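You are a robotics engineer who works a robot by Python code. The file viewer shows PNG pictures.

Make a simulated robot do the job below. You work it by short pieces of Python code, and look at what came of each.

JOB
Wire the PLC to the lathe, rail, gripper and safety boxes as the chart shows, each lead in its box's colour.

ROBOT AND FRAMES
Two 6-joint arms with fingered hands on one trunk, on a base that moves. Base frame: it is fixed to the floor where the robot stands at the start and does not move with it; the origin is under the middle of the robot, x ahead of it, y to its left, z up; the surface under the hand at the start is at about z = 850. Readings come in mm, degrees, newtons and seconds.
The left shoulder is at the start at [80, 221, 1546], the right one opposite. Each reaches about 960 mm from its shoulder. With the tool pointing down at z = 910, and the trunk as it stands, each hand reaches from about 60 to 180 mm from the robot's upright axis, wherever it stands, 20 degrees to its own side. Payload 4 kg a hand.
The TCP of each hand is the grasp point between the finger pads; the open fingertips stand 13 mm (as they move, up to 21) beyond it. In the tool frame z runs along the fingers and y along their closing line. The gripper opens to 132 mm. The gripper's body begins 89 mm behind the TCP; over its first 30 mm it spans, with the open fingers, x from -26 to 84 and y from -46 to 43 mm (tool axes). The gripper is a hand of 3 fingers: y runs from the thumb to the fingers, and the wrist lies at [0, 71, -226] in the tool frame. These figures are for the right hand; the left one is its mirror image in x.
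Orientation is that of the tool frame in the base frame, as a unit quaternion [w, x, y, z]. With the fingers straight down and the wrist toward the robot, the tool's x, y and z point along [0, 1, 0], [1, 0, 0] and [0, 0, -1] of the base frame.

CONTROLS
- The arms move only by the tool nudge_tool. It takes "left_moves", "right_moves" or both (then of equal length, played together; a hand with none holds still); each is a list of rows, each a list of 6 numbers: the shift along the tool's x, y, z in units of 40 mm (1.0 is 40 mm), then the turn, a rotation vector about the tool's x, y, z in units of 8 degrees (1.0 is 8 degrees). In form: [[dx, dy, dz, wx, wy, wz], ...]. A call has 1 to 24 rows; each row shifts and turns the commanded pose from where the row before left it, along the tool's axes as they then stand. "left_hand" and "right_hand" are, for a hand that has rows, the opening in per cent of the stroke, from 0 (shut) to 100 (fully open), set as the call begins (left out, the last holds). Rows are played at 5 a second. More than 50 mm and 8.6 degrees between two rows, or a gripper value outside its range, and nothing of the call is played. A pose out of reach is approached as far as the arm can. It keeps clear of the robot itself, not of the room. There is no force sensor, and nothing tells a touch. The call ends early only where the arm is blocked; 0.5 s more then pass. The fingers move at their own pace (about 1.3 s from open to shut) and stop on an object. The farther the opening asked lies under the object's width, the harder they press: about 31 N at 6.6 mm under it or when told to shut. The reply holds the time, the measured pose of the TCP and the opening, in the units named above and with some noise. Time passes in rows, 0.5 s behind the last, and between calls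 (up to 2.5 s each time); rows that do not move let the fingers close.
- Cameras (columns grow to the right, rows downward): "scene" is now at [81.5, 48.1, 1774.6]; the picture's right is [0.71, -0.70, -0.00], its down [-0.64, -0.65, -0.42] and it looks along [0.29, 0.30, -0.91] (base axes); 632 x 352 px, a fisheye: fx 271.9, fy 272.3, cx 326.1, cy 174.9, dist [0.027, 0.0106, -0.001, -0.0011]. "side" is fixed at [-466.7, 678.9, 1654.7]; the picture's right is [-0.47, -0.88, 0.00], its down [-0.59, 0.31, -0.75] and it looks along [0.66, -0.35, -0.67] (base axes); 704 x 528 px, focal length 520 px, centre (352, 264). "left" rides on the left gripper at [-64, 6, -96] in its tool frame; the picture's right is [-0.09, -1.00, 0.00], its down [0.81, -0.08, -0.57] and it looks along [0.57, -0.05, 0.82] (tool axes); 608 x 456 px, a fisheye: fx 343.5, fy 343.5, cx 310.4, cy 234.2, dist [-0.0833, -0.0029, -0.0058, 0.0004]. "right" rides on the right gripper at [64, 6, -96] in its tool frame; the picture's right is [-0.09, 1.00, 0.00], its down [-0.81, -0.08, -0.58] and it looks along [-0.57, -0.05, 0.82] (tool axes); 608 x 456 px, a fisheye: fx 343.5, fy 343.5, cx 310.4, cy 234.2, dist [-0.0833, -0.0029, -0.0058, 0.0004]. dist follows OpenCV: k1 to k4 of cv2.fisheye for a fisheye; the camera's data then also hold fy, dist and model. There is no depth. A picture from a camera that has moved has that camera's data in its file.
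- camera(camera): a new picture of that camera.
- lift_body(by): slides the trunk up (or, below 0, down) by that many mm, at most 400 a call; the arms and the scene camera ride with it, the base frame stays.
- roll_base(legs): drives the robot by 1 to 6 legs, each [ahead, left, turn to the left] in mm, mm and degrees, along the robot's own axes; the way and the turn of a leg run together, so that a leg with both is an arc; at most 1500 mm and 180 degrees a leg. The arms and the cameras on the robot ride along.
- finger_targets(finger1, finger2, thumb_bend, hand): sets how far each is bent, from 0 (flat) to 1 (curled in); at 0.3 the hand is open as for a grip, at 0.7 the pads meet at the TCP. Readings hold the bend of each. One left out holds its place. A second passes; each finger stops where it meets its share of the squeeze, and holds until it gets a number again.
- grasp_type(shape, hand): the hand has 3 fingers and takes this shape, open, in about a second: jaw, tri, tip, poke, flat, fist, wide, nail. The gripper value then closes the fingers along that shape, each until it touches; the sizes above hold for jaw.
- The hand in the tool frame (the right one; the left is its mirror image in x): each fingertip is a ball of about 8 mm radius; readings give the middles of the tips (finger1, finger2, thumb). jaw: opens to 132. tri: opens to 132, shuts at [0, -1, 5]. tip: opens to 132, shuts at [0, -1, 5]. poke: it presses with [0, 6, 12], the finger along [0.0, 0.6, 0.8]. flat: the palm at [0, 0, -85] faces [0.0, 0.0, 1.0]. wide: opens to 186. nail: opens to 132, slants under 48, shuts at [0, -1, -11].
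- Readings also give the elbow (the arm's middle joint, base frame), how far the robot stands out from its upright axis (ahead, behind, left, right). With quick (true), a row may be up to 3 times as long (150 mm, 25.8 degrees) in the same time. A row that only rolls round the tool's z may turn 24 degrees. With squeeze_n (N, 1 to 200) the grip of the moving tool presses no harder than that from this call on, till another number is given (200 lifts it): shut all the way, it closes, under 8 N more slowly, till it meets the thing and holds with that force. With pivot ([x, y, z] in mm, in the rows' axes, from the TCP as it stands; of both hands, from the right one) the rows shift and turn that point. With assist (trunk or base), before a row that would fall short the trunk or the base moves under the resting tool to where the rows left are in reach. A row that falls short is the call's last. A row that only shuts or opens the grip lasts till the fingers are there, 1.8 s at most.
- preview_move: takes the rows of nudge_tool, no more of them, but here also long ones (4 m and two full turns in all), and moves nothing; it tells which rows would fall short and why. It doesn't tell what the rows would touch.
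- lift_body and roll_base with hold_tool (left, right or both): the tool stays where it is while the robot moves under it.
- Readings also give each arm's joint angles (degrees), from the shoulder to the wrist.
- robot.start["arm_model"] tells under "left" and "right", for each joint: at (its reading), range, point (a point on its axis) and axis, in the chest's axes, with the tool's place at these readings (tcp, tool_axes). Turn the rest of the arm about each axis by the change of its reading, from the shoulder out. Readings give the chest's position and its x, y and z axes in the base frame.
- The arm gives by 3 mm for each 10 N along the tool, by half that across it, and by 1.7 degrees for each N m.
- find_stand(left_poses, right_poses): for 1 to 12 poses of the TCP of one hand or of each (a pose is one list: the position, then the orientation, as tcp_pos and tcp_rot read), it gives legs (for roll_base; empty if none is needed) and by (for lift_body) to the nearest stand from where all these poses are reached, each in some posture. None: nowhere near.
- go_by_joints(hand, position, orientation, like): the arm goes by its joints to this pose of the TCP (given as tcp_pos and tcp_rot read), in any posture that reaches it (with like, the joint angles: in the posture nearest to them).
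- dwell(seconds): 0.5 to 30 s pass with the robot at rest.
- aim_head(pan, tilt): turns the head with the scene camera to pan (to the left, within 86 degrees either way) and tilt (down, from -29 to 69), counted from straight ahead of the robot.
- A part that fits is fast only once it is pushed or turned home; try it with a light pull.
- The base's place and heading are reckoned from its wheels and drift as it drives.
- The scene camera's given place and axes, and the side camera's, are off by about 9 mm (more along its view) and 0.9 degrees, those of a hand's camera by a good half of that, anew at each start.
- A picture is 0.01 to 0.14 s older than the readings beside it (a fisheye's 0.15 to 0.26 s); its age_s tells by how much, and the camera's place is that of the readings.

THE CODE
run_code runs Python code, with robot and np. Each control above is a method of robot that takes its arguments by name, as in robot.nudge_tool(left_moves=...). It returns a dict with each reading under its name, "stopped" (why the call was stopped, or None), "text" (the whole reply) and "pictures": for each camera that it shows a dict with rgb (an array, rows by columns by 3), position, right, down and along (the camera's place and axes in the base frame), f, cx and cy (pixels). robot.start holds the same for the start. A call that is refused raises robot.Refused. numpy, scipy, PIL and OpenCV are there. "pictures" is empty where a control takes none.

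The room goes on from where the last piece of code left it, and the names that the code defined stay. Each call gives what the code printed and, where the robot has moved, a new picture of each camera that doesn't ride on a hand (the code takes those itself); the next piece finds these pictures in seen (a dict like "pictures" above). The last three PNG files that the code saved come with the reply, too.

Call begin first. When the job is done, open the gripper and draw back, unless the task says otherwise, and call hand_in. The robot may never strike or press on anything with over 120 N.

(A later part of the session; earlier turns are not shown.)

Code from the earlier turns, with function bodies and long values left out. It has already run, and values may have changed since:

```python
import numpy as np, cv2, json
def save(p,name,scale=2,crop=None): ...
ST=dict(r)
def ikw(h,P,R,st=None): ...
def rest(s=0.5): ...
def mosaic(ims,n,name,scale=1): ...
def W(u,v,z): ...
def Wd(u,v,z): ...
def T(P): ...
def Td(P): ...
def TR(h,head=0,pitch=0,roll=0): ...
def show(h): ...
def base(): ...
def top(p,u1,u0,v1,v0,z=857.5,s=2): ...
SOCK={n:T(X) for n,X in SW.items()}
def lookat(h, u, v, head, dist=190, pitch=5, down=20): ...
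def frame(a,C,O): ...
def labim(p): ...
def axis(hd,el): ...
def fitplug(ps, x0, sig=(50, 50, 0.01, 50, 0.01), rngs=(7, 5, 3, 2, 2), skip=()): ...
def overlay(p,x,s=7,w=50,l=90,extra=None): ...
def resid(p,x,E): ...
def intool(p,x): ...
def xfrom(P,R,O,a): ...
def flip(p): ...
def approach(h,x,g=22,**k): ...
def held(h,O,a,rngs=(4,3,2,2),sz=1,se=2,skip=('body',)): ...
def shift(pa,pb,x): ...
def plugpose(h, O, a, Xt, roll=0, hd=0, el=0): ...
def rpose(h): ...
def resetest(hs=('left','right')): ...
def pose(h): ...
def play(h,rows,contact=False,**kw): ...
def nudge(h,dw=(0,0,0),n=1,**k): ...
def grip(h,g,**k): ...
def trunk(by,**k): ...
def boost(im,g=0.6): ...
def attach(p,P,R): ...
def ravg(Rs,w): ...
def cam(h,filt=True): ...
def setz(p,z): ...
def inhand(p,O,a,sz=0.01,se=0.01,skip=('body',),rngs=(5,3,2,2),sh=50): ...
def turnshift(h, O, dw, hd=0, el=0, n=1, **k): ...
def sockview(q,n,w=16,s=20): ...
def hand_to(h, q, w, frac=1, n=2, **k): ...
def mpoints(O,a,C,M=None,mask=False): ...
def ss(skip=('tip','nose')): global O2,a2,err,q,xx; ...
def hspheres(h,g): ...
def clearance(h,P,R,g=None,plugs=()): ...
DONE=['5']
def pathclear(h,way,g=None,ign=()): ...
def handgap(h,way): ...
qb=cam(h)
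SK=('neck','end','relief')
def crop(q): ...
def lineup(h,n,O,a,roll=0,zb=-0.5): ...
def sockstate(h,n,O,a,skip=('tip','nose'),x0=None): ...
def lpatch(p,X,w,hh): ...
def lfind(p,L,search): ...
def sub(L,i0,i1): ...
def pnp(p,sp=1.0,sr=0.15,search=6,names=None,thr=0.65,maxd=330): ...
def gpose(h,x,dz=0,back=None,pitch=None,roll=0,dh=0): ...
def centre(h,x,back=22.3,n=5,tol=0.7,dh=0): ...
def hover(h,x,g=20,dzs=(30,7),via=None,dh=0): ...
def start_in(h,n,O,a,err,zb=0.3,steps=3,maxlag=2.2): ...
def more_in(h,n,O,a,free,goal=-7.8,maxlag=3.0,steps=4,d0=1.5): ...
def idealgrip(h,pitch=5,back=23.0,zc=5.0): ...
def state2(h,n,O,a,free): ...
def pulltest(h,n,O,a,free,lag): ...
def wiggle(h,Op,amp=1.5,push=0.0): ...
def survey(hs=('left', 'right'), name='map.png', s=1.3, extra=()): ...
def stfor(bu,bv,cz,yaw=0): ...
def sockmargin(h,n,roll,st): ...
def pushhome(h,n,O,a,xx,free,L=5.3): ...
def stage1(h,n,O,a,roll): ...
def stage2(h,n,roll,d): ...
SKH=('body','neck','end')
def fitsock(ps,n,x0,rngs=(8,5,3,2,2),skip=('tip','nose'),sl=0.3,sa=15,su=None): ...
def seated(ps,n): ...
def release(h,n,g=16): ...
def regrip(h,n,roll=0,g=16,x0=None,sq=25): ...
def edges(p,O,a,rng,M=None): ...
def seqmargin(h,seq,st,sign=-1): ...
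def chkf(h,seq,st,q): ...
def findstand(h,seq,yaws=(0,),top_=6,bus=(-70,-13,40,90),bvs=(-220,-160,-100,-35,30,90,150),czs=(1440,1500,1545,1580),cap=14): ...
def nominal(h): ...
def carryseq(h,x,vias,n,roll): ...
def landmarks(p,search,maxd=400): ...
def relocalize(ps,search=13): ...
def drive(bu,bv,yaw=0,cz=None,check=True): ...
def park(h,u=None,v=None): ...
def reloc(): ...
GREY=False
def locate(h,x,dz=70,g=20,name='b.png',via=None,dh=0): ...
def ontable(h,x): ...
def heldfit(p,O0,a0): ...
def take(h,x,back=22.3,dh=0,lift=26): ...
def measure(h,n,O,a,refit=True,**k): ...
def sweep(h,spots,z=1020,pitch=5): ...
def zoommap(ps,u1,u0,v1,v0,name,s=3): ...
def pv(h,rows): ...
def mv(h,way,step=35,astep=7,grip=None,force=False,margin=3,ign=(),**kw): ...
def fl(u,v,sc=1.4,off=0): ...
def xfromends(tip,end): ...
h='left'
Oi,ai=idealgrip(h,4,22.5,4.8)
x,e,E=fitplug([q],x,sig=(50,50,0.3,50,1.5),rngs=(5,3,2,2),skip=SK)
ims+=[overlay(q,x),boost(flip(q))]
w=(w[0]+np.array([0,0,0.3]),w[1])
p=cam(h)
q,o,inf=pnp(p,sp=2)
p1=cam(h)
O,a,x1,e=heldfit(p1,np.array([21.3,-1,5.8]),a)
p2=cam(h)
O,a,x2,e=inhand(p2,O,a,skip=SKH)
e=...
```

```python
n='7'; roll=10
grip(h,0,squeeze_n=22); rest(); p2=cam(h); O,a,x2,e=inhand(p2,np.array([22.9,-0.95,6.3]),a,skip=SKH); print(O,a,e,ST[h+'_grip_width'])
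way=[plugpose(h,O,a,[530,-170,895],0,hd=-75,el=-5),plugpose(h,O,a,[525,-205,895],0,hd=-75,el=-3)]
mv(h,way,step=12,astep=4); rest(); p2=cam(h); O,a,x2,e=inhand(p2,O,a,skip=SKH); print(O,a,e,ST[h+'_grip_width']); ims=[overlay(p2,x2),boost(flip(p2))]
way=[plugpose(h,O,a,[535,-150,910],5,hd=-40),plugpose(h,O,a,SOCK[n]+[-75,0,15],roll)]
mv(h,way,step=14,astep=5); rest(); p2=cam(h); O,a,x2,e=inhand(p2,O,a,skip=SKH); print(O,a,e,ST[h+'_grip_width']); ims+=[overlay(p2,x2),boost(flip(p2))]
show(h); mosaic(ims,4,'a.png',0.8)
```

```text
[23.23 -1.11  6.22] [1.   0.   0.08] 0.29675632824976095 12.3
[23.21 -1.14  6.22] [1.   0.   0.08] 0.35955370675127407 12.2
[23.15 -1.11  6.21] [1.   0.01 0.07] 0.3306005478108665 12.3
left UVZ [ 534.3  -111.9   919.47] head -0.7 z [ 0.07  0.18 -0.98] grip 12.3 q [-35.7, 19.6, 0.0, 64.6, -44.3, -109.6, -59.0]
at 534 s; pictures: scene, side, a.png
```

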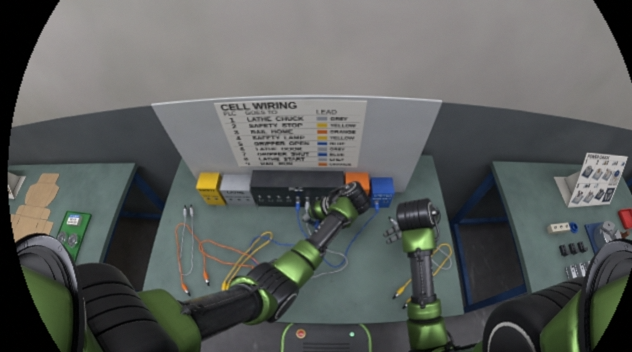

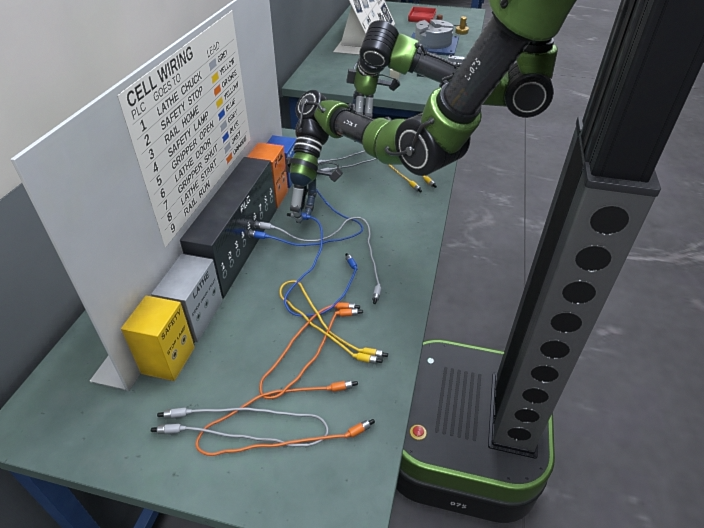

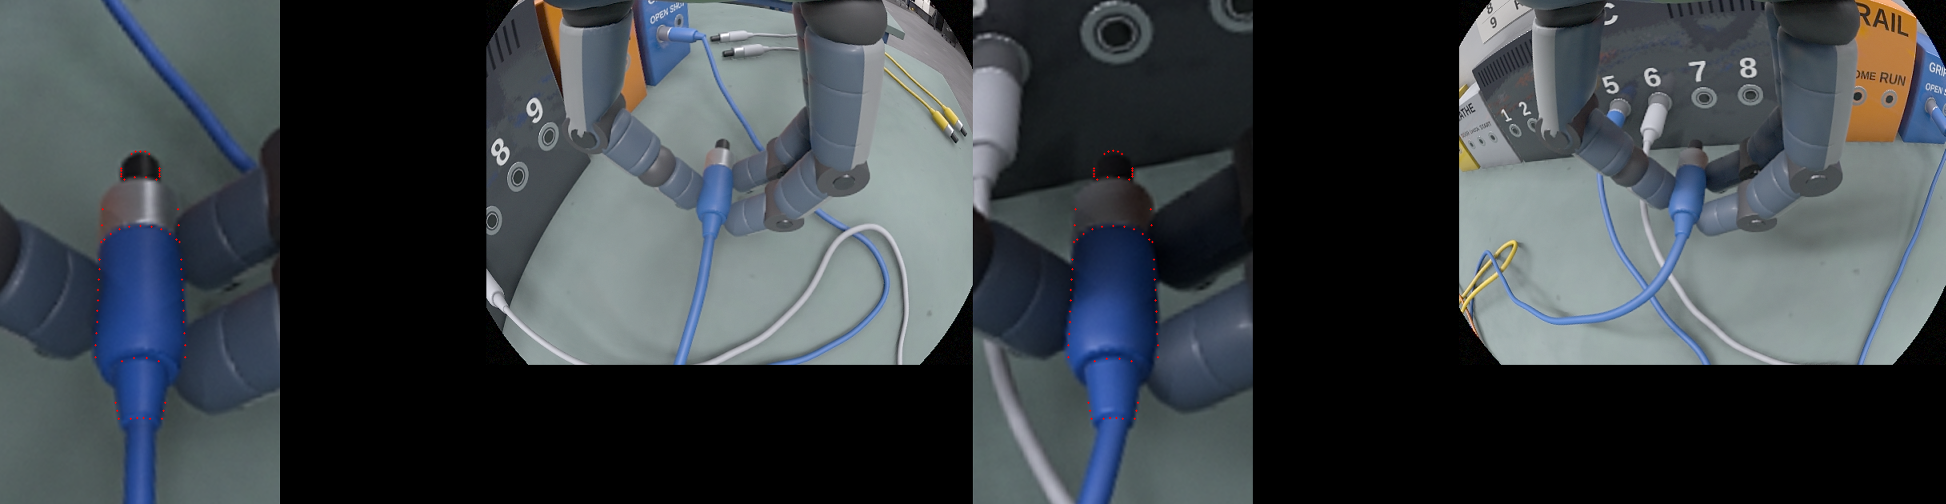

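```python
q,x,err,O,a,ims=lineup(h,n,O,a,roll,zb=0.0)
q,x,err,O,a,im2,free=start_in(h,n,O,a,err,zb=0.0); ims=ims[-1:]+im2
mosaic(ims,5,'a.png',1.6)
```

```text
7 err [-43.2   -1.98  -1.43  -0.05   0.27] O [23.22 -1.5   6.28] a [0.   0.08] e 0.35 ['1', '2', '7', '8', 'HOME', 'RUN', 't1', 't2', 't3', 't6', 't7', 't8', 'tHOME', 'tRUN', 'tRA'] (array([-0.56, -1.73, -1.54]), 0.12, array([0.09, 0.07, 0.18])) w 12.2
7 err [-25.    -0.06   0.49   0.05   0.18] O [23.17 -1.3   6.25] a [0.01 0.07] e 0.32 ['1', '2', '3', '7', 'HOME', 'RUN', 't1', 't2', 't3', 't6', 't7', 't8', 'tHOME', 'tRA'] (array([-0.35, -1.72, -1.  ]), 0.14, array([0.08, 0.07, 0.14])) w 12.2
7 err [-17.79   1.18  -0.32   0.     0.11] O [23.3  -1.3   6.26] a [0.01 0.07] e 0.33 ['1', '2', '3', 'HOME', 'RUN', 't1', 't2', 't3', 't6', 't7', 't8', 'tHOME'] (array([-0.86, -1.51, -1.53]), 0.13, array([0.09, 0.07, 0.13])) w 12.2
7 err [-16.42  -0.37   0.19   0.04   0.14] O [23.33 -1.34  6.26] a [0.01 0.07] e 0.26 ['1', '2', '3', 'HOME', 'RUN', 't2', 't3', 't6', 't7', 't8', 'tHOME'] (array([-0.37, -1.84, -0.92]), 0.14, array([0.09, 0.07, 0.13])) w 12.2
7 err [-14.19  -0.02   0.19   0.02   0.14] O [23.41 -1.35  6.27] a [0.01 0.07] e 0.29 ['1', '2', '3', 'HOME', 'RUN', 't2', 't3', 't6', 't7', 't8', 'tHOME'] (array([-0.62, -1.65, -1.07]), 0.15, array([0.09, 0.07, 0.12])) w 12.2
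7 err [-11.71   0.11   0.28  -0.18   0.17] O [23.46 -1.23  6.26] a [0.02 0.07] e 0.58 ['1', '2', '3', 'HOME', 'RUN', 't2', 't3', 't6', 't7', 't8', 'tHOME'] (array([-0.58, -1.74, -0.94]), 0.14, array([0.08, 0.07, 0.12])) w 12.2
    lag [ 0.42  0.25  0.09 -0.01  0.03] progress 2.48
7 err [-9.55 -0.08  0.49 -0.01  0.2 ] O [23.51 -1.43  6.29] a [0.01 0.07] e 0.46 ['1', '2', '3', '4', 'HOME', 'RUN', 't2', 't3', 't6', 't7', 't8', 'tHOME'] (array([-0.27, -1.86, -1.  ]), 0.15, array([0.08, 0.07, 0.11])) w 12.2
    lag [ 0.54 -0.15  0.3  -0.01  0.06] progress 2.16
7 err [-7.99  0.04  0.44 -0.21  0.14] O [23.55 -1.35  6.28] a [0.02 0.07] e 0.48 ['1', '2', '3', '4', 'HOME', 't2', 't3', 't4', 't6', 't7', 't8', 'tHOME'] (array([-0.8 , -1.77, -1.19]), 0.15, array([0.09, 0.08, 0.11])) w 12.2
    lag [ 0.05  0.06  0.25 -0.03 -0.01] progress 1.56
at 546 s; pictures: scene, side, a.png
```

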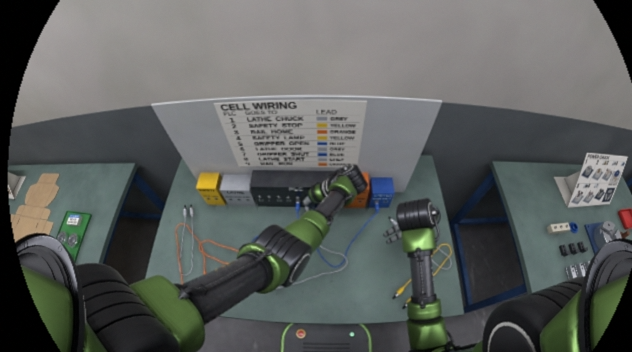

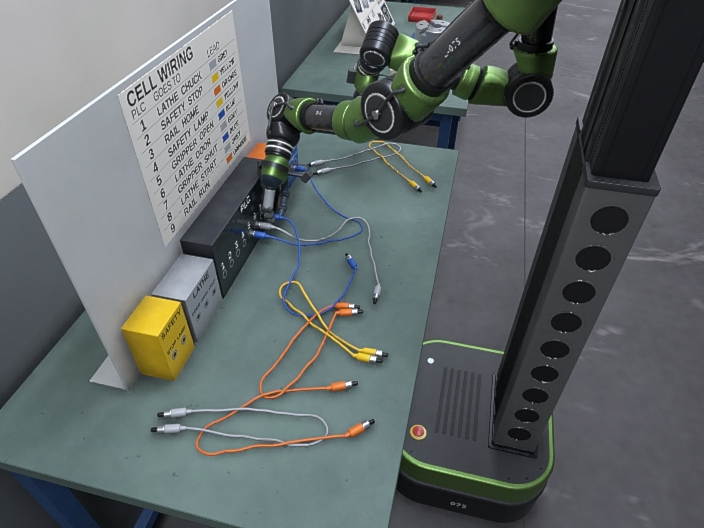

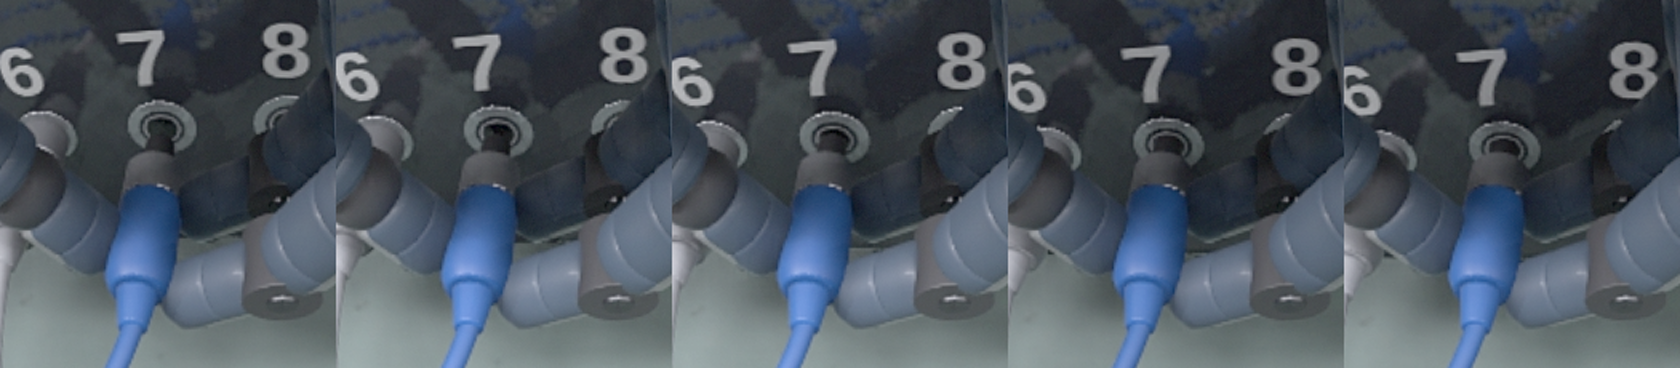

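```python
print(clearance(h,*plugpose(h,O,a,SOCK[n],roll),12,DONE))
grip(h,0,squeeze_n=25); rest()
q,x,err,O,a=measure(h,n,O,a,sp=2)
free=Td(q['P']-pose(h)[0]); print(free)
q,err,lag,ims=pushhome(h,n,O,a,x,free)
if err[0]>-1.5:
    q,err=pulltest(h,n,O,a,free,lag); q,xx=release(h,n); DONE.append(n); ims.append(boost(overlay(q,xx,s=4)))
mosaic(ims,6,'a.png',1.3)
```

```text
{'box': np.float64(2.6376201336313443), 'board': np.float64(39.532531203546), 'table': np.float64(37.59828039529418), 'plug': np.float64(4.802211637540328)}
7 err [-7.99  0.05  0.69 -0.73  0.17] O [23.35 -1.41  6.28] a [0.02 0.07] e 0.50 ['1', '2', '3', '4', 'HOME', 't2', 't3', 't4', 't6', 't7', 't8', 'tHOME'] (array([-0.68, -1.81, -1.07]), 0.17, array([0.09, 0.08, 0.11])) w 12.3
[-0.28 -1.62 -0.54]
  plug [-5.07 -0.04  0.76 -0.17  0.01] e 0.34 slip 0.15 lag [-1.23  0.02  0.06] w 12.3 11
  plug [-3.18  0.28 -0.19 -0.13 -0.45] e 0.18 slip -0.01 lag [-2.66  0.3  -0.7 ] w 12.4 11
  plug [-0.1   0.42 -0.26  0.08 -0.54] e 0.16 slip -0.12 lag [-2.95  0.31 -0.74] w 12.4 10
  plug [ 1.31  0.34 -0.33 -0.39 -0.38] e 0.19 slip -0.24 lag [-3.79  0.58 -0.88] w 12.3 10
  plug [ 1.67  0.38 -1.22  0.28 -0.72] e 0.46 slip -0.27 lag [-4.87  0.29 -1.64] w 12.2 10
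  plug [ 1.3   0.2  -0.43 -0.12 -0.18] e 0.18 slip 0.11 lag [0.6  0.12 0.08] w 12.2 10
seated 7 [ 0.32 -0.02  0.02 -0.01 -0.01] 0.38
at 569 s; pictures: scene, side, a.png
```

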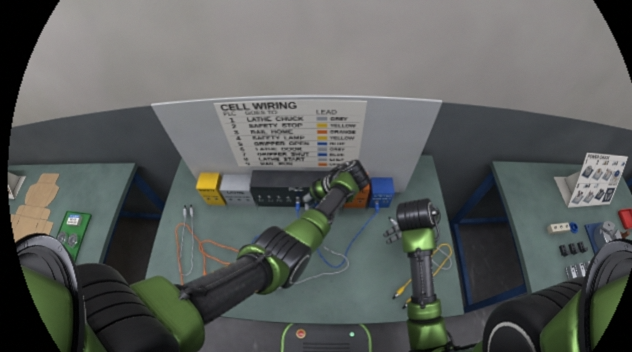

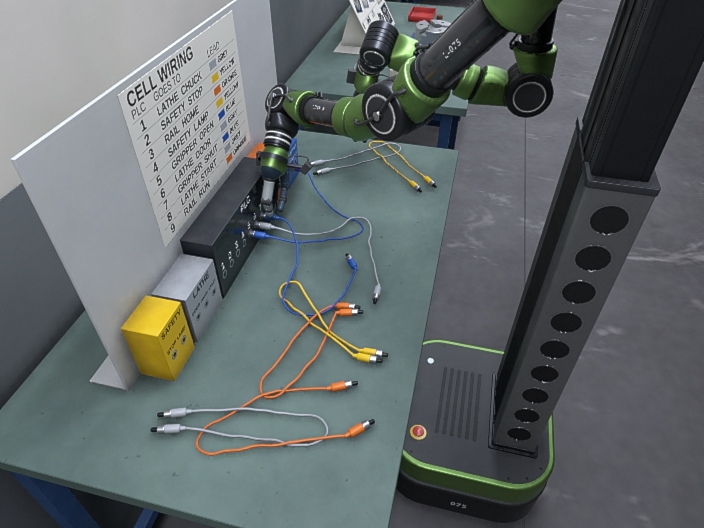

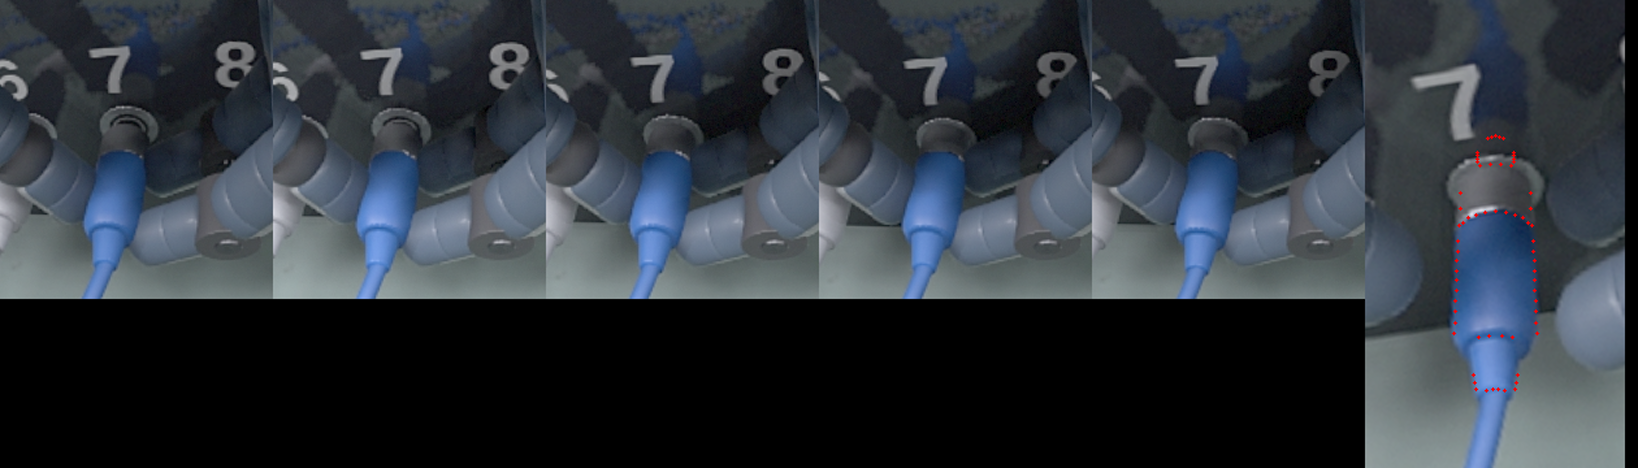

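```python
nudge(h,(-25,0,25),n=3); 
mv(h,(W(575,-75,985),TR(h,0,0)),grip=100,step=20); rest(); pa=cam(h); qa,o,inf=pnp(pa,sp=2); print(inf,list(o))
mv(h,(W(560,-75,1015),TR(h,0,-12)),step=20); rest(); pb=cam(h); qb,o,inf=pnp(pb,sp=2); print(inf,list(o))
ims=[]
for q in (qa,qb):
    for m in '567':
        GREY=(m=='6'); xx,e=seated([q],m); print(m,xx-np.r_[SOCK[m],0,0],round(e,2))
    ims.append(boost(top(q,650,560,-20,-130,z=905,s=7)))
GREY=False
mosaic(ims,2,'a.png',1)
```

```text
{'d': array([-0.3 , -1.03, -0.51]), 'r': array([-0.03, -0.09,  0.03]), 'rms': 0.14, 'sd': array([0.17, 0.17, 0.17])} ['START', '3', '4', '8', 'RUN', 't1', 't3', 't4', 't5', 't6', 't7', 't8', 'tRUN', 'tRA']
Traceback (most recent call last):
  File "code95", line 3, in <module>
    mv(h,(W(560,-75,1015),TR(h,0,-12)),step=20); rest(); pb=cam(h); qb,o,inf=pnp(pb,sp=2); print(inf,list(o))
    ~~^^^^^^^^^^^^^^^^^^^^^^^^^^^^^^^^^^^^^^^^^
  File "code80", line 7, in mv
    if (m<0.5 or j>25) and not force: raise RuntimeError(f'path bad margin {m} jump {j} {q}')
                                      ^^^^^^^^^^^^^^^^^^^^^^^^^^^^^^^^^^^^^^^^^^^^^^^^^^^^^^^
RuntimeError: path bad margin -5.5 jump 2.1 [ -23.34   25.97    0.     72.54  -37.9  -120.46  -84.31]
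at 572 s; pictures: scene, side
```

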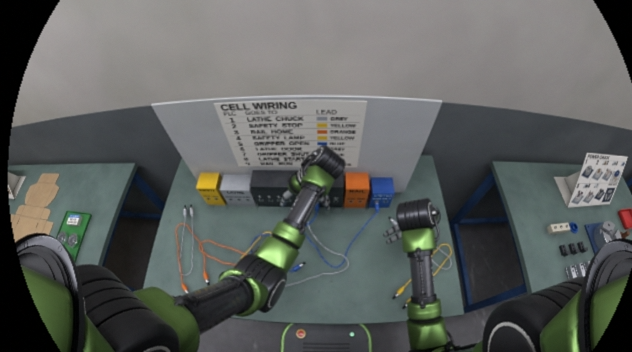

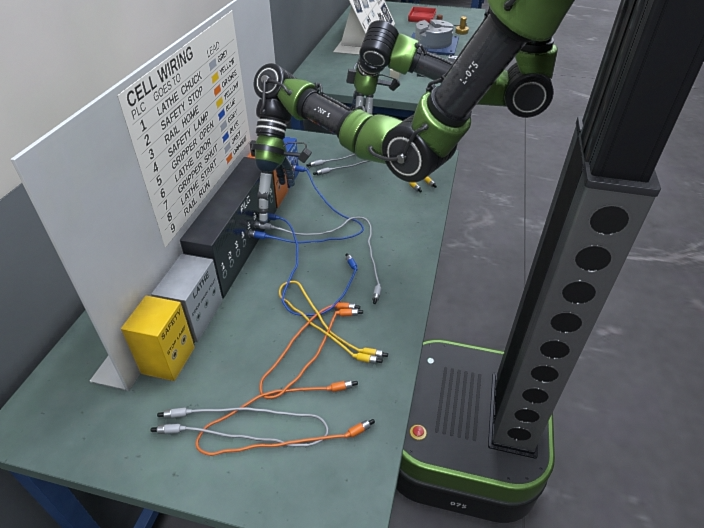

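```python
mv(h,(W(595,-75,950),TR(h,-5,3)),step=20); rest(); pb=cam(h); qb,o,inf=pnp(pb,sp=2); print(inf,list(o))
ims=[]
for q in (qa,qb):
    for m in '567':
        GREY=(m=='6'); xx,e=seated([q],m); print(m,xx-np.r_[SOCK[m],0,0],round(e,2))
    ims.append(boost(top(q,650,560,-20,-130,z=905,s=8)))
GREY=False
mosaic(ims,2,'a.png',1)
```

```text
{'d': array([-0.39, -1.55, -0.78]), 'r': array([-0.14, -0.15, -0.03]), 'rms': 0.13, 'sd': array([0.1 , 0.1 , 0.12])} ['1', '2', '4', '8', 'RUN', 't1', 't2', 't4', 't5', 't6', 't7', 't8', 'tRUN', 'tRA']
5 [-0.51 -0.07 -0.    0.08  0.02] 0.28
6 [-0.86 -0.05  0.01  0.06 -0.  ] 0.29
7 [ 0.12 -0.07  0.02  0.1  -0.03] 0.31
5 [-0.44 -0.08 -0.    0.07  0.01] 0.29
6 [-0.87  0.05  0.02 -0.04 -0.02] 0.34
7 [ 0.21  0.04  0.01 -0.02 -0.01] 0.36
at 573 s; pictures: scene, side, a.png
```

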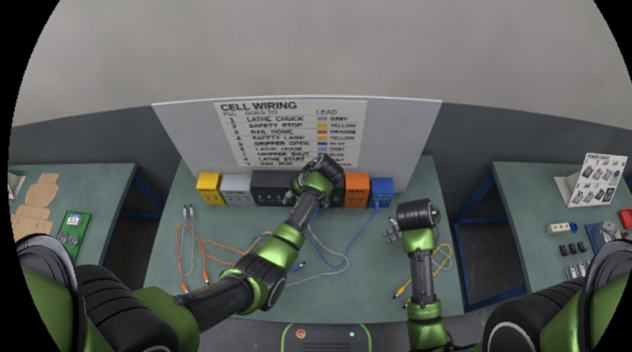

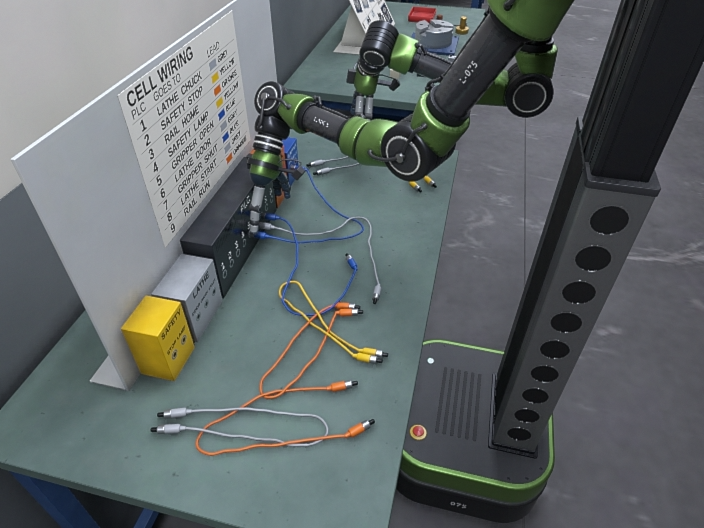

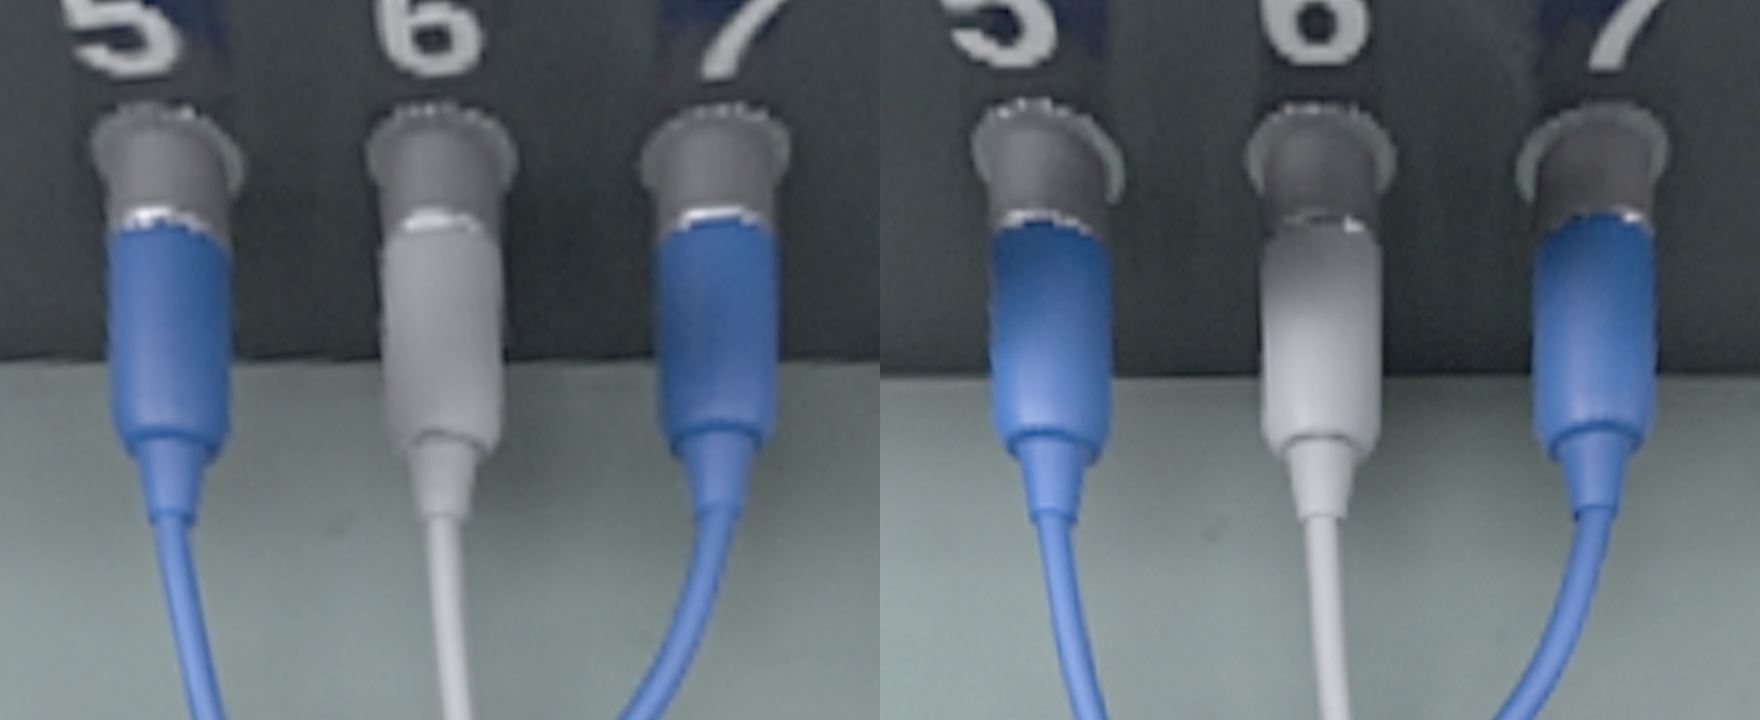

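```python
for hh in ('left',):
  for m in '65':
    for roll_ in (-15,-10,-5,0,5):
        row=[]
        for zc in (5,6,7,8,9):
            w=plugpose(hh,*idealgrip(hh,5,24,zc),SOCK[m],roll_); oth=[d for d in DONE if d!=m]
            row.append((round(clearance(hh,*w,12,oth)['plug'],1),round(clearance(hh,*w,21,oth)['plug'],1)))
        print(hh,m,roll_,[(float(a),float(b)) for a,b in row],round(clearance(hh,*w,21,oth)['box'],1),round(ikw(hh,*w)[0][0],1))
```

```text
left 6 -15 [(-5.1, -7.8), (-4.5, -7.4), (-3.9, -7.0), (-3.2, -6.6), (-2.6, -6.1)] 3.9 24.6
left 6 -10 [(-2.7, -6.0), (-2.0, -5.5), (-1.5, -5.0), (-1.1, -4.4), (-0.6, -3.7)] 3.9 22.8
left 6 -5 [(-1.6, -4.0), (-0.8, -3.4), (-0.0, -2.7), (0.8, -2.4), (1.5, -1.9)] 3.9 21.1
left 6 0 [(-3.6, -6.1), (-3.0, -5.3), (-2.3, -4.4), (-1.5, -3.6), (-0.8, -2.7)] 3.9 19.5
left 6 5 [(-6.1, -8.5), (-5.1, -7.8), (-4.4, -7.0), (-3.8, -6.2), (-3.1, -5.4)] 3.9 18.2
left 5 -15 [(2.8, 0.0), (3.5, 0.8), (4.2, 1.6), (4.9, 2.5), (5.7, 3.3)] 3.9 25.5
left 5 -10 [(0.6, -1.7), (1.4, -1.0), (2.3, -0.3), (3.2, 0.4), (4.0, 1.2)] 3.9 23.8
left 5 -5 [(-1.6, -3.6), (-0.8, -2.7), (-0.0, -2.1), (0.8, -1.5), (1.6, -0.8)] 3.9 22.2
left 5 0 [(-3.6, -6.1), (-3.0, -5.3), (-2.3, -4.4), (-1.5, -3.6), (-0.8, -2.7)] 3.9 20.6
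left 5 5 [(-6.1, -8.5), (-5.1, -7.8), (-4.4, -7.0), (-3.8, -6.2), (-3.1, -5.4)] 3.9 19.1
at 573 s; pictures: none, as the robot has not moved
```

```python
def press(h,n,roll,zc=5.0,g=15,L=5.0,back=24,sq=25,nw=4):
    Oi,ai=idealgrip(h,5,back,zc); nm=[m for m in SOCK if m not in DONE]; hd=(1.0 if h=='right' else -0.3)
    w=plugpose(h,Oi,ai,SOCK[n],roll,hd=hd); ign=tuple(DONE)
    mv(h,(w[0]-w[1][:,2]*32+Wd(-4,0,0),w[1]),grip=g,step=15,astep=5); rest(); q,o,inf=pnp(cam(h),names=nm,sp=2)
    hand_to(h,q,(w[0]-w[1][:,2]*12,w[1]),n=3); rest(); q,o,inf=pnp(cam(h),names=nm,sp=2)
    x0,e=seated([q],n); print('before',n,x0-np.r_[SOCK[n],0,0],round(e,2),len(o)); ims=[crop(q)]
    hand_to(h,q,(w[0]-w[1][:,2]*6,w[1]),n=2); rest(); q,o,inf=pnp(cam(h),names=nm,sp=2)
    hand_to(h,q,w,n=3,contact=True); rest(); q,o,inf=pnp(cam(h),names=nm,sp=2); print('at grip, off',Td(q['P']-w[0])); ims.append(crop(q))
    free=Td(q['P']-pose(h)[0])
    grip(h,0,squeeze_n=sq); rest(); q,o,inf=pnp(cam(h),names=nm,sp=2); O,a=intool(q,x0); print('closed',O,a,ST[h+'_grip_width'],Td(q['P']-pose(h)[0])-free); ims.append(crop(q))
    nudge(h,(3.5,0,0),n=3,contact=True); q,err,lag,slip=state2(h,n,O,a,free)
    for i in range(nw):
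        last=err[0]; wiggle(h,O+a*5,push=float(np.clip(L+lag[0],0,2))); q,err,lag,slip=state2(h,n,O,a,free)
        if slip<-2 or (i and err[0]-last<0.2): break
    ims.append(crop(q)); nudge(h,(lag[0]+0.5,0,0),n=2,contact=True)
    grip(h,g); rest(); P,R=pose(h); nudge(h,Td(-R[:,2]*20)+[-2,0,0],n=4); rest(); q,o,inf=pnp(cam(h),names=nm,sp=2)
    xx,e=seated([q],n); print('after',n,xx-np.r_[SOCK[n],0,0],round(e,2)); ims.append(crop(q))
    return q,xx,ims
GREY=False
q,xx,ims=press('left','5',-17,5.2)
mosaic(ims,5,'a.png',1.6)
```

```text
before 5 [-0.46 -0.    0.05  0.01  0.01] 0.35 11
at grip, off [ 0.68 -0.19  0.07]
closed [22.92 -0.55  6.94] [ 1.   -0.    0.09] 11.9 [-0.15 -0.07 -0.31]
  plug [ 0.22  0.18 -0.    1.08 -0.18] e 0.22 slip 0.30 lag [-3.25 -0.07 -0.29] w 11.8 11
  plug [ 0.12  0.29 -0.36  0.46 -0.33] e 0.31 slip -0.26 lag [-4.52 -0.1  -0.58] w 11.1 12
  plug [ 0.06  0.41 -0.39  0.36 -0.61] e 0.33 slip -0.53 lag [-4.76 -0.06 -0.49] w 10.9 12
after 5 [-0.01  0.05  0.02 -0.04 -0.01] 0.37
at 595 s; pictures: scene, side, a.png
```

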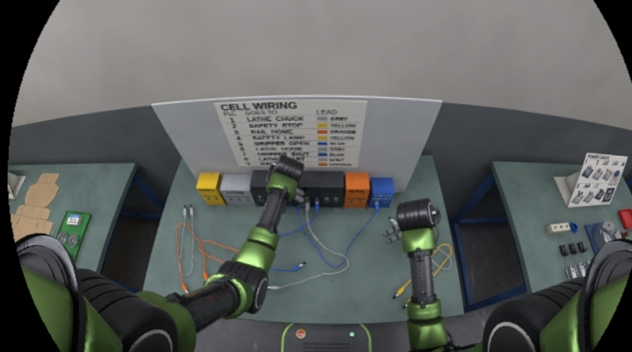

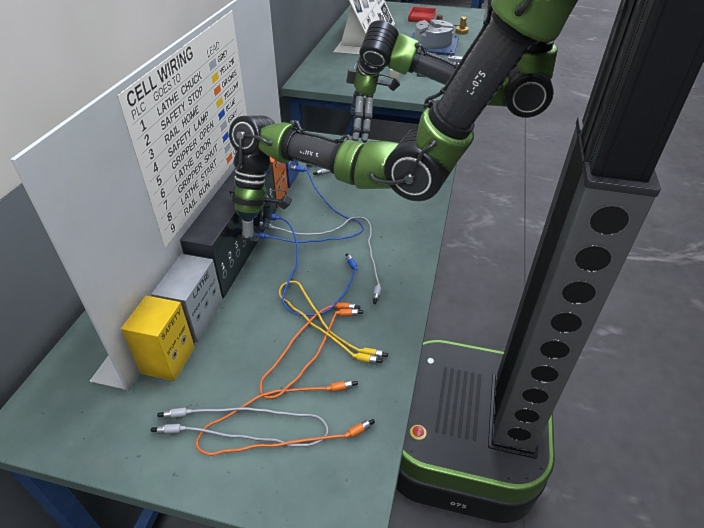

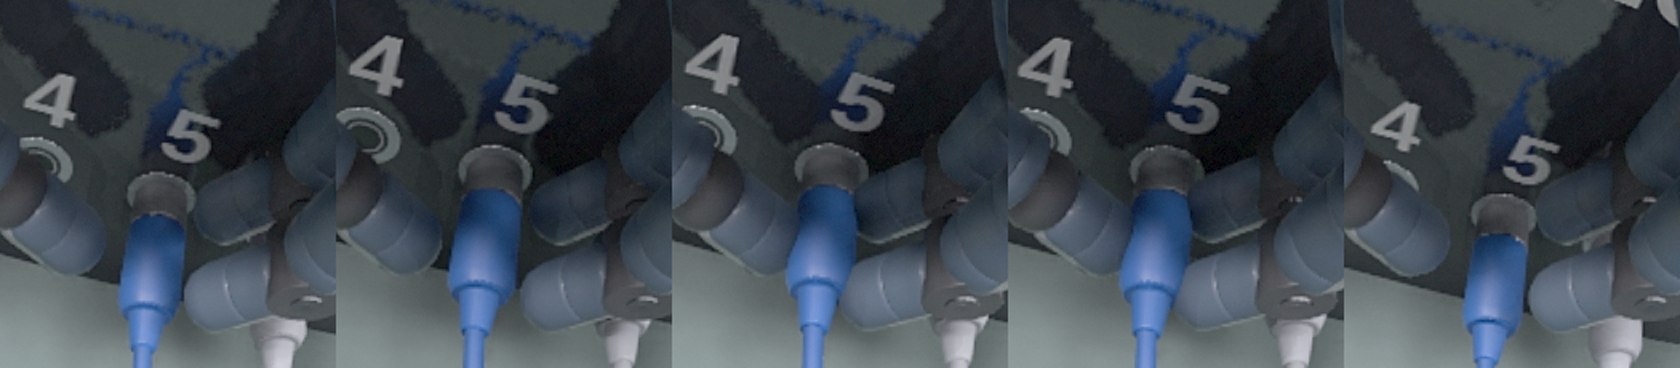

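```python
nudge('left',(-6,0,18),n=2)
GREY=True
q,xx,ims=press('left','6',-5,7.0,g=13.5,nw=3)
GREY=False
nudge('left',(-10,0,20),n=2); grip('left',100); rest(); q,o,inf=pnp(cam('left'),sp=2)
for m in '567':
    GREY=(m=='6'); xx,e=seated([q],m); print(m,xx-np.r_[SOCK[m],0,0],round(e,2))
GREY=False
mosaic(ims,5,'a.png',1.6); save(boost(top(q,650,560,-20,-130,z=905,s=6)),'b.png',1)
```

```text
before 6 [-0.98  0.    0.03 -0.01 -0.02] 0.32 12
at grip, off [-0.49 -0.13  0.91]
closed [22.79 -0.19  8.81] [ 1.   -0.01  0.09] 9.6 [ 0.65  0.43 -1.07]
  plug [-0.73  1.24 -0.55  1.09 -0.35] e 0.22 slip -0.14 lag [-2.43  0.33 -1.52] w 9.9 11
  plug [-0.32  0.66 -0.55  0.38 -0.84] e 0.17 slip -0.41 lag [-3.68  0.19 -1.3 ] w 10.0 11
  plug [-0.34  2.06 -0.3   1.95 -0.69] e 0.17 slip -0.68 lag [-4.78  0.12 -1.12] w 10.4 11
after 6 [-0.36  0.09  0.02 -0.1  -0.01] 0.31
5 [-1.18  0.15  0.06 -0.19 -0.02] 0.37
6 [-0.28 -0.01  0.02 -0.02 -0.01] 0.35
7 [ 0.15  0.    0.03  0.   -0.01] 0.37
at 619 s; pictures: scene, side, a.png, b.png
```

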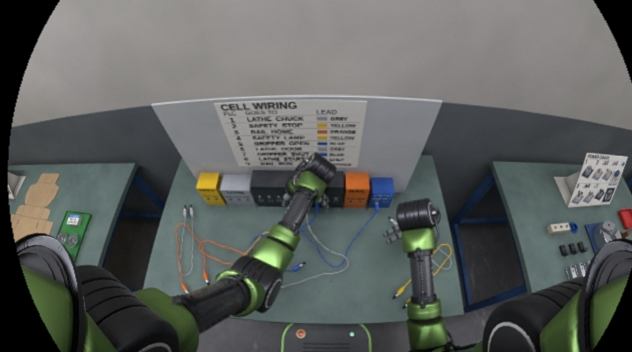

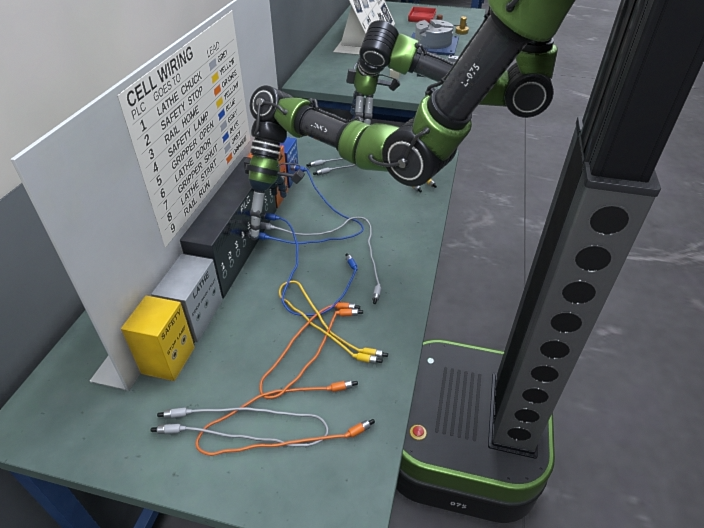

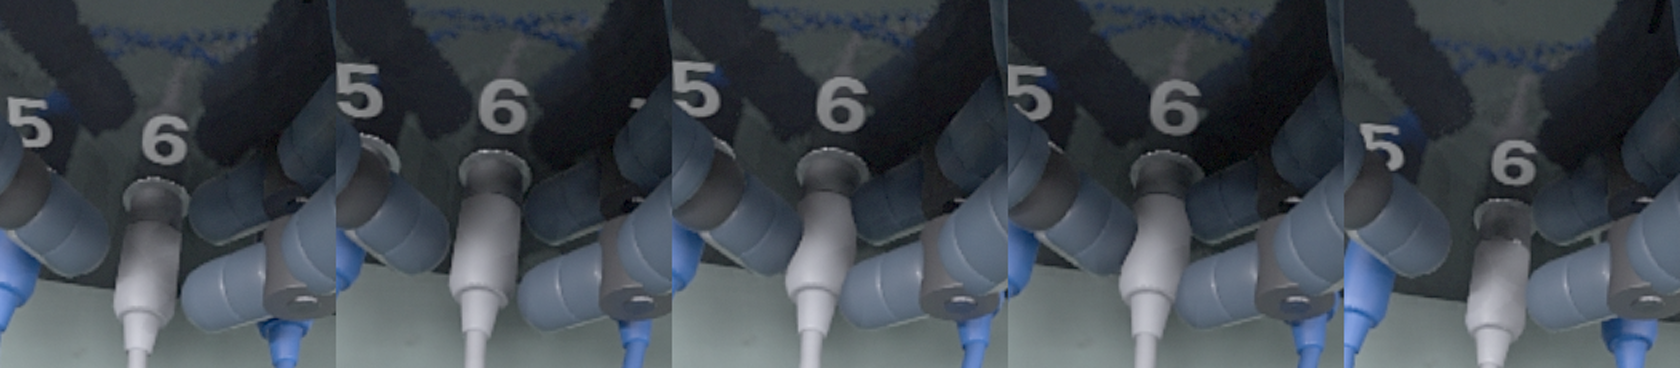

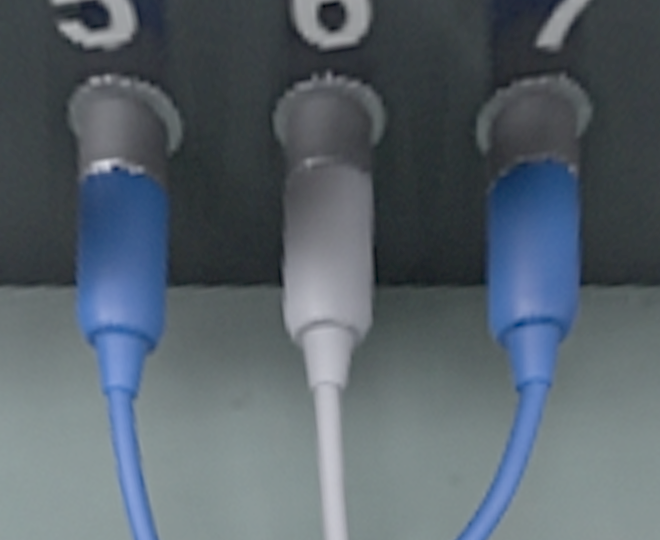

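```python
def checkseat(h,ms,q=None,pic=True):
    global GREY
    g0=GREY
    if q is None: rest(); q,o,inf=pnp(cam(h),sp=2)
    out={}
    for m in ms:
        GREY=m in('1','6','8','DOOR','CHUCK','START'); xx,e=seated([q],m); out[m]=(round(float(xx[0]-SOCK[m][0]),2),round(e,2))
    GREY=g0; print('seat',out); vs=[SOCK[m][1] for m in ms]
    return boost(top(q,650,565,max(vs)+20,min(vs)-20,z=905,s=5))
GREY=False
q,xx,ims=press('left','5',-19,5.2,g=14,nw=2)
nudge('left',(-10,0,20),n=2); mv('left',(W(595,-75,950),TR('left',-5,3)),step=20,grip=100)
save(checkseat('left','567'),'b.png',1); mosaic(ims,5,'a.png',1.2)
```

```text
before 5 [-0.92  0.32 -0.05 -0.29  0.11] 0.47 11
at grip, off [-0.1  -0.42  0.05]
closed [23.13 -1.26  6.63] [ 1.   -0.    0.09] 13.2 [ 0.01 -0.28 -0.39]
  plug [-0.35  0.7  -0.07  0.09 -0.16] e 0.29 slip -0.08 lag [-2.81 -0.55 -0.29] w 13.2 13
  plug [-0.14  0.4  -0.   -0.03 -0.59] e 0.30 slip -0.33 lag [-4.32 -0.67 -0.05] w 13.2 13
  plug [-0.37  0.9   0.06  0.28 -0.6 ] e 0.34 slip -0.65 lag [-4.9  -0.6   0.01] w 13.2 13
after 5 [-0.12  0.03  0.02 -0.04 -0.01] 0.39
seat {'5': (-0.2, 0.31), '6': (-0.4, 0.32), '7': (0.07, 0.36)}
at 642 s; pictures: scene, side, b.png, a.png
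```

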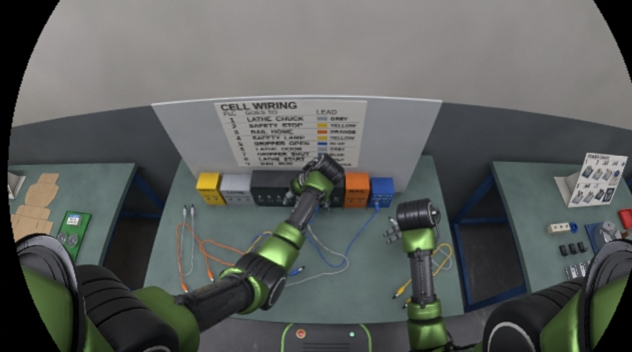

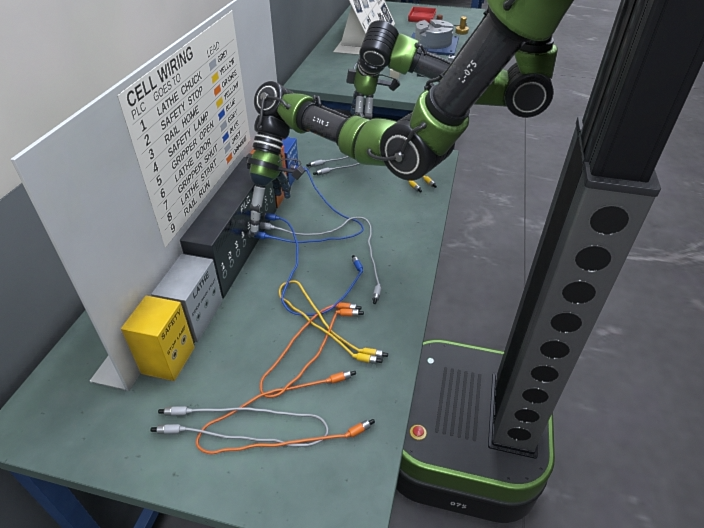

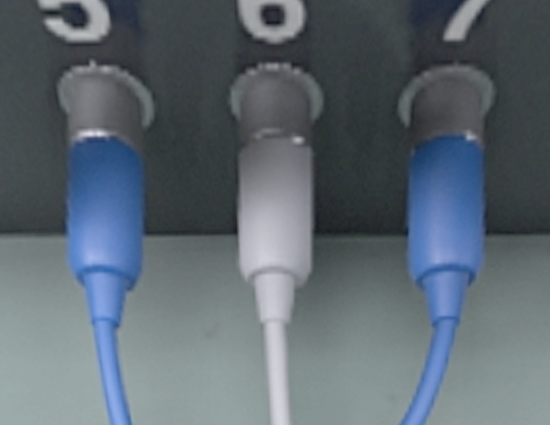

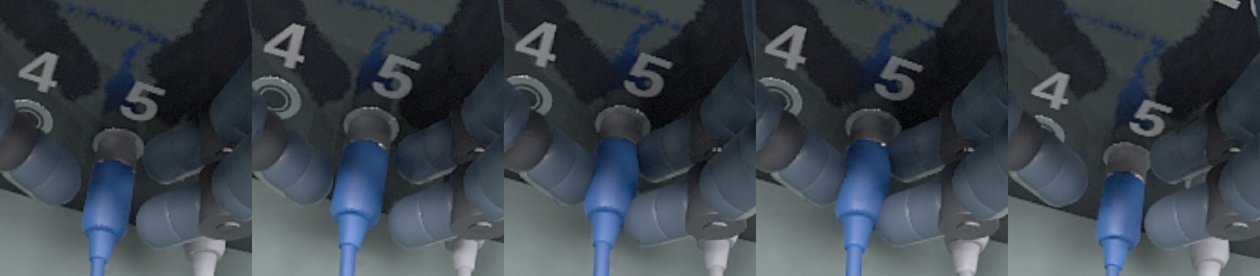

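```python
nudge('left',(-40,0,50),n=3)
ps=sweep('left',[(480,-60),(400,40),(470,150),(380,230),(450,330),(520,400)])
zoommap(ps,650,200,520,-200,'a.png',s=2.5)
```

```text
at 657 s; pictures: scene, side, a.png
```

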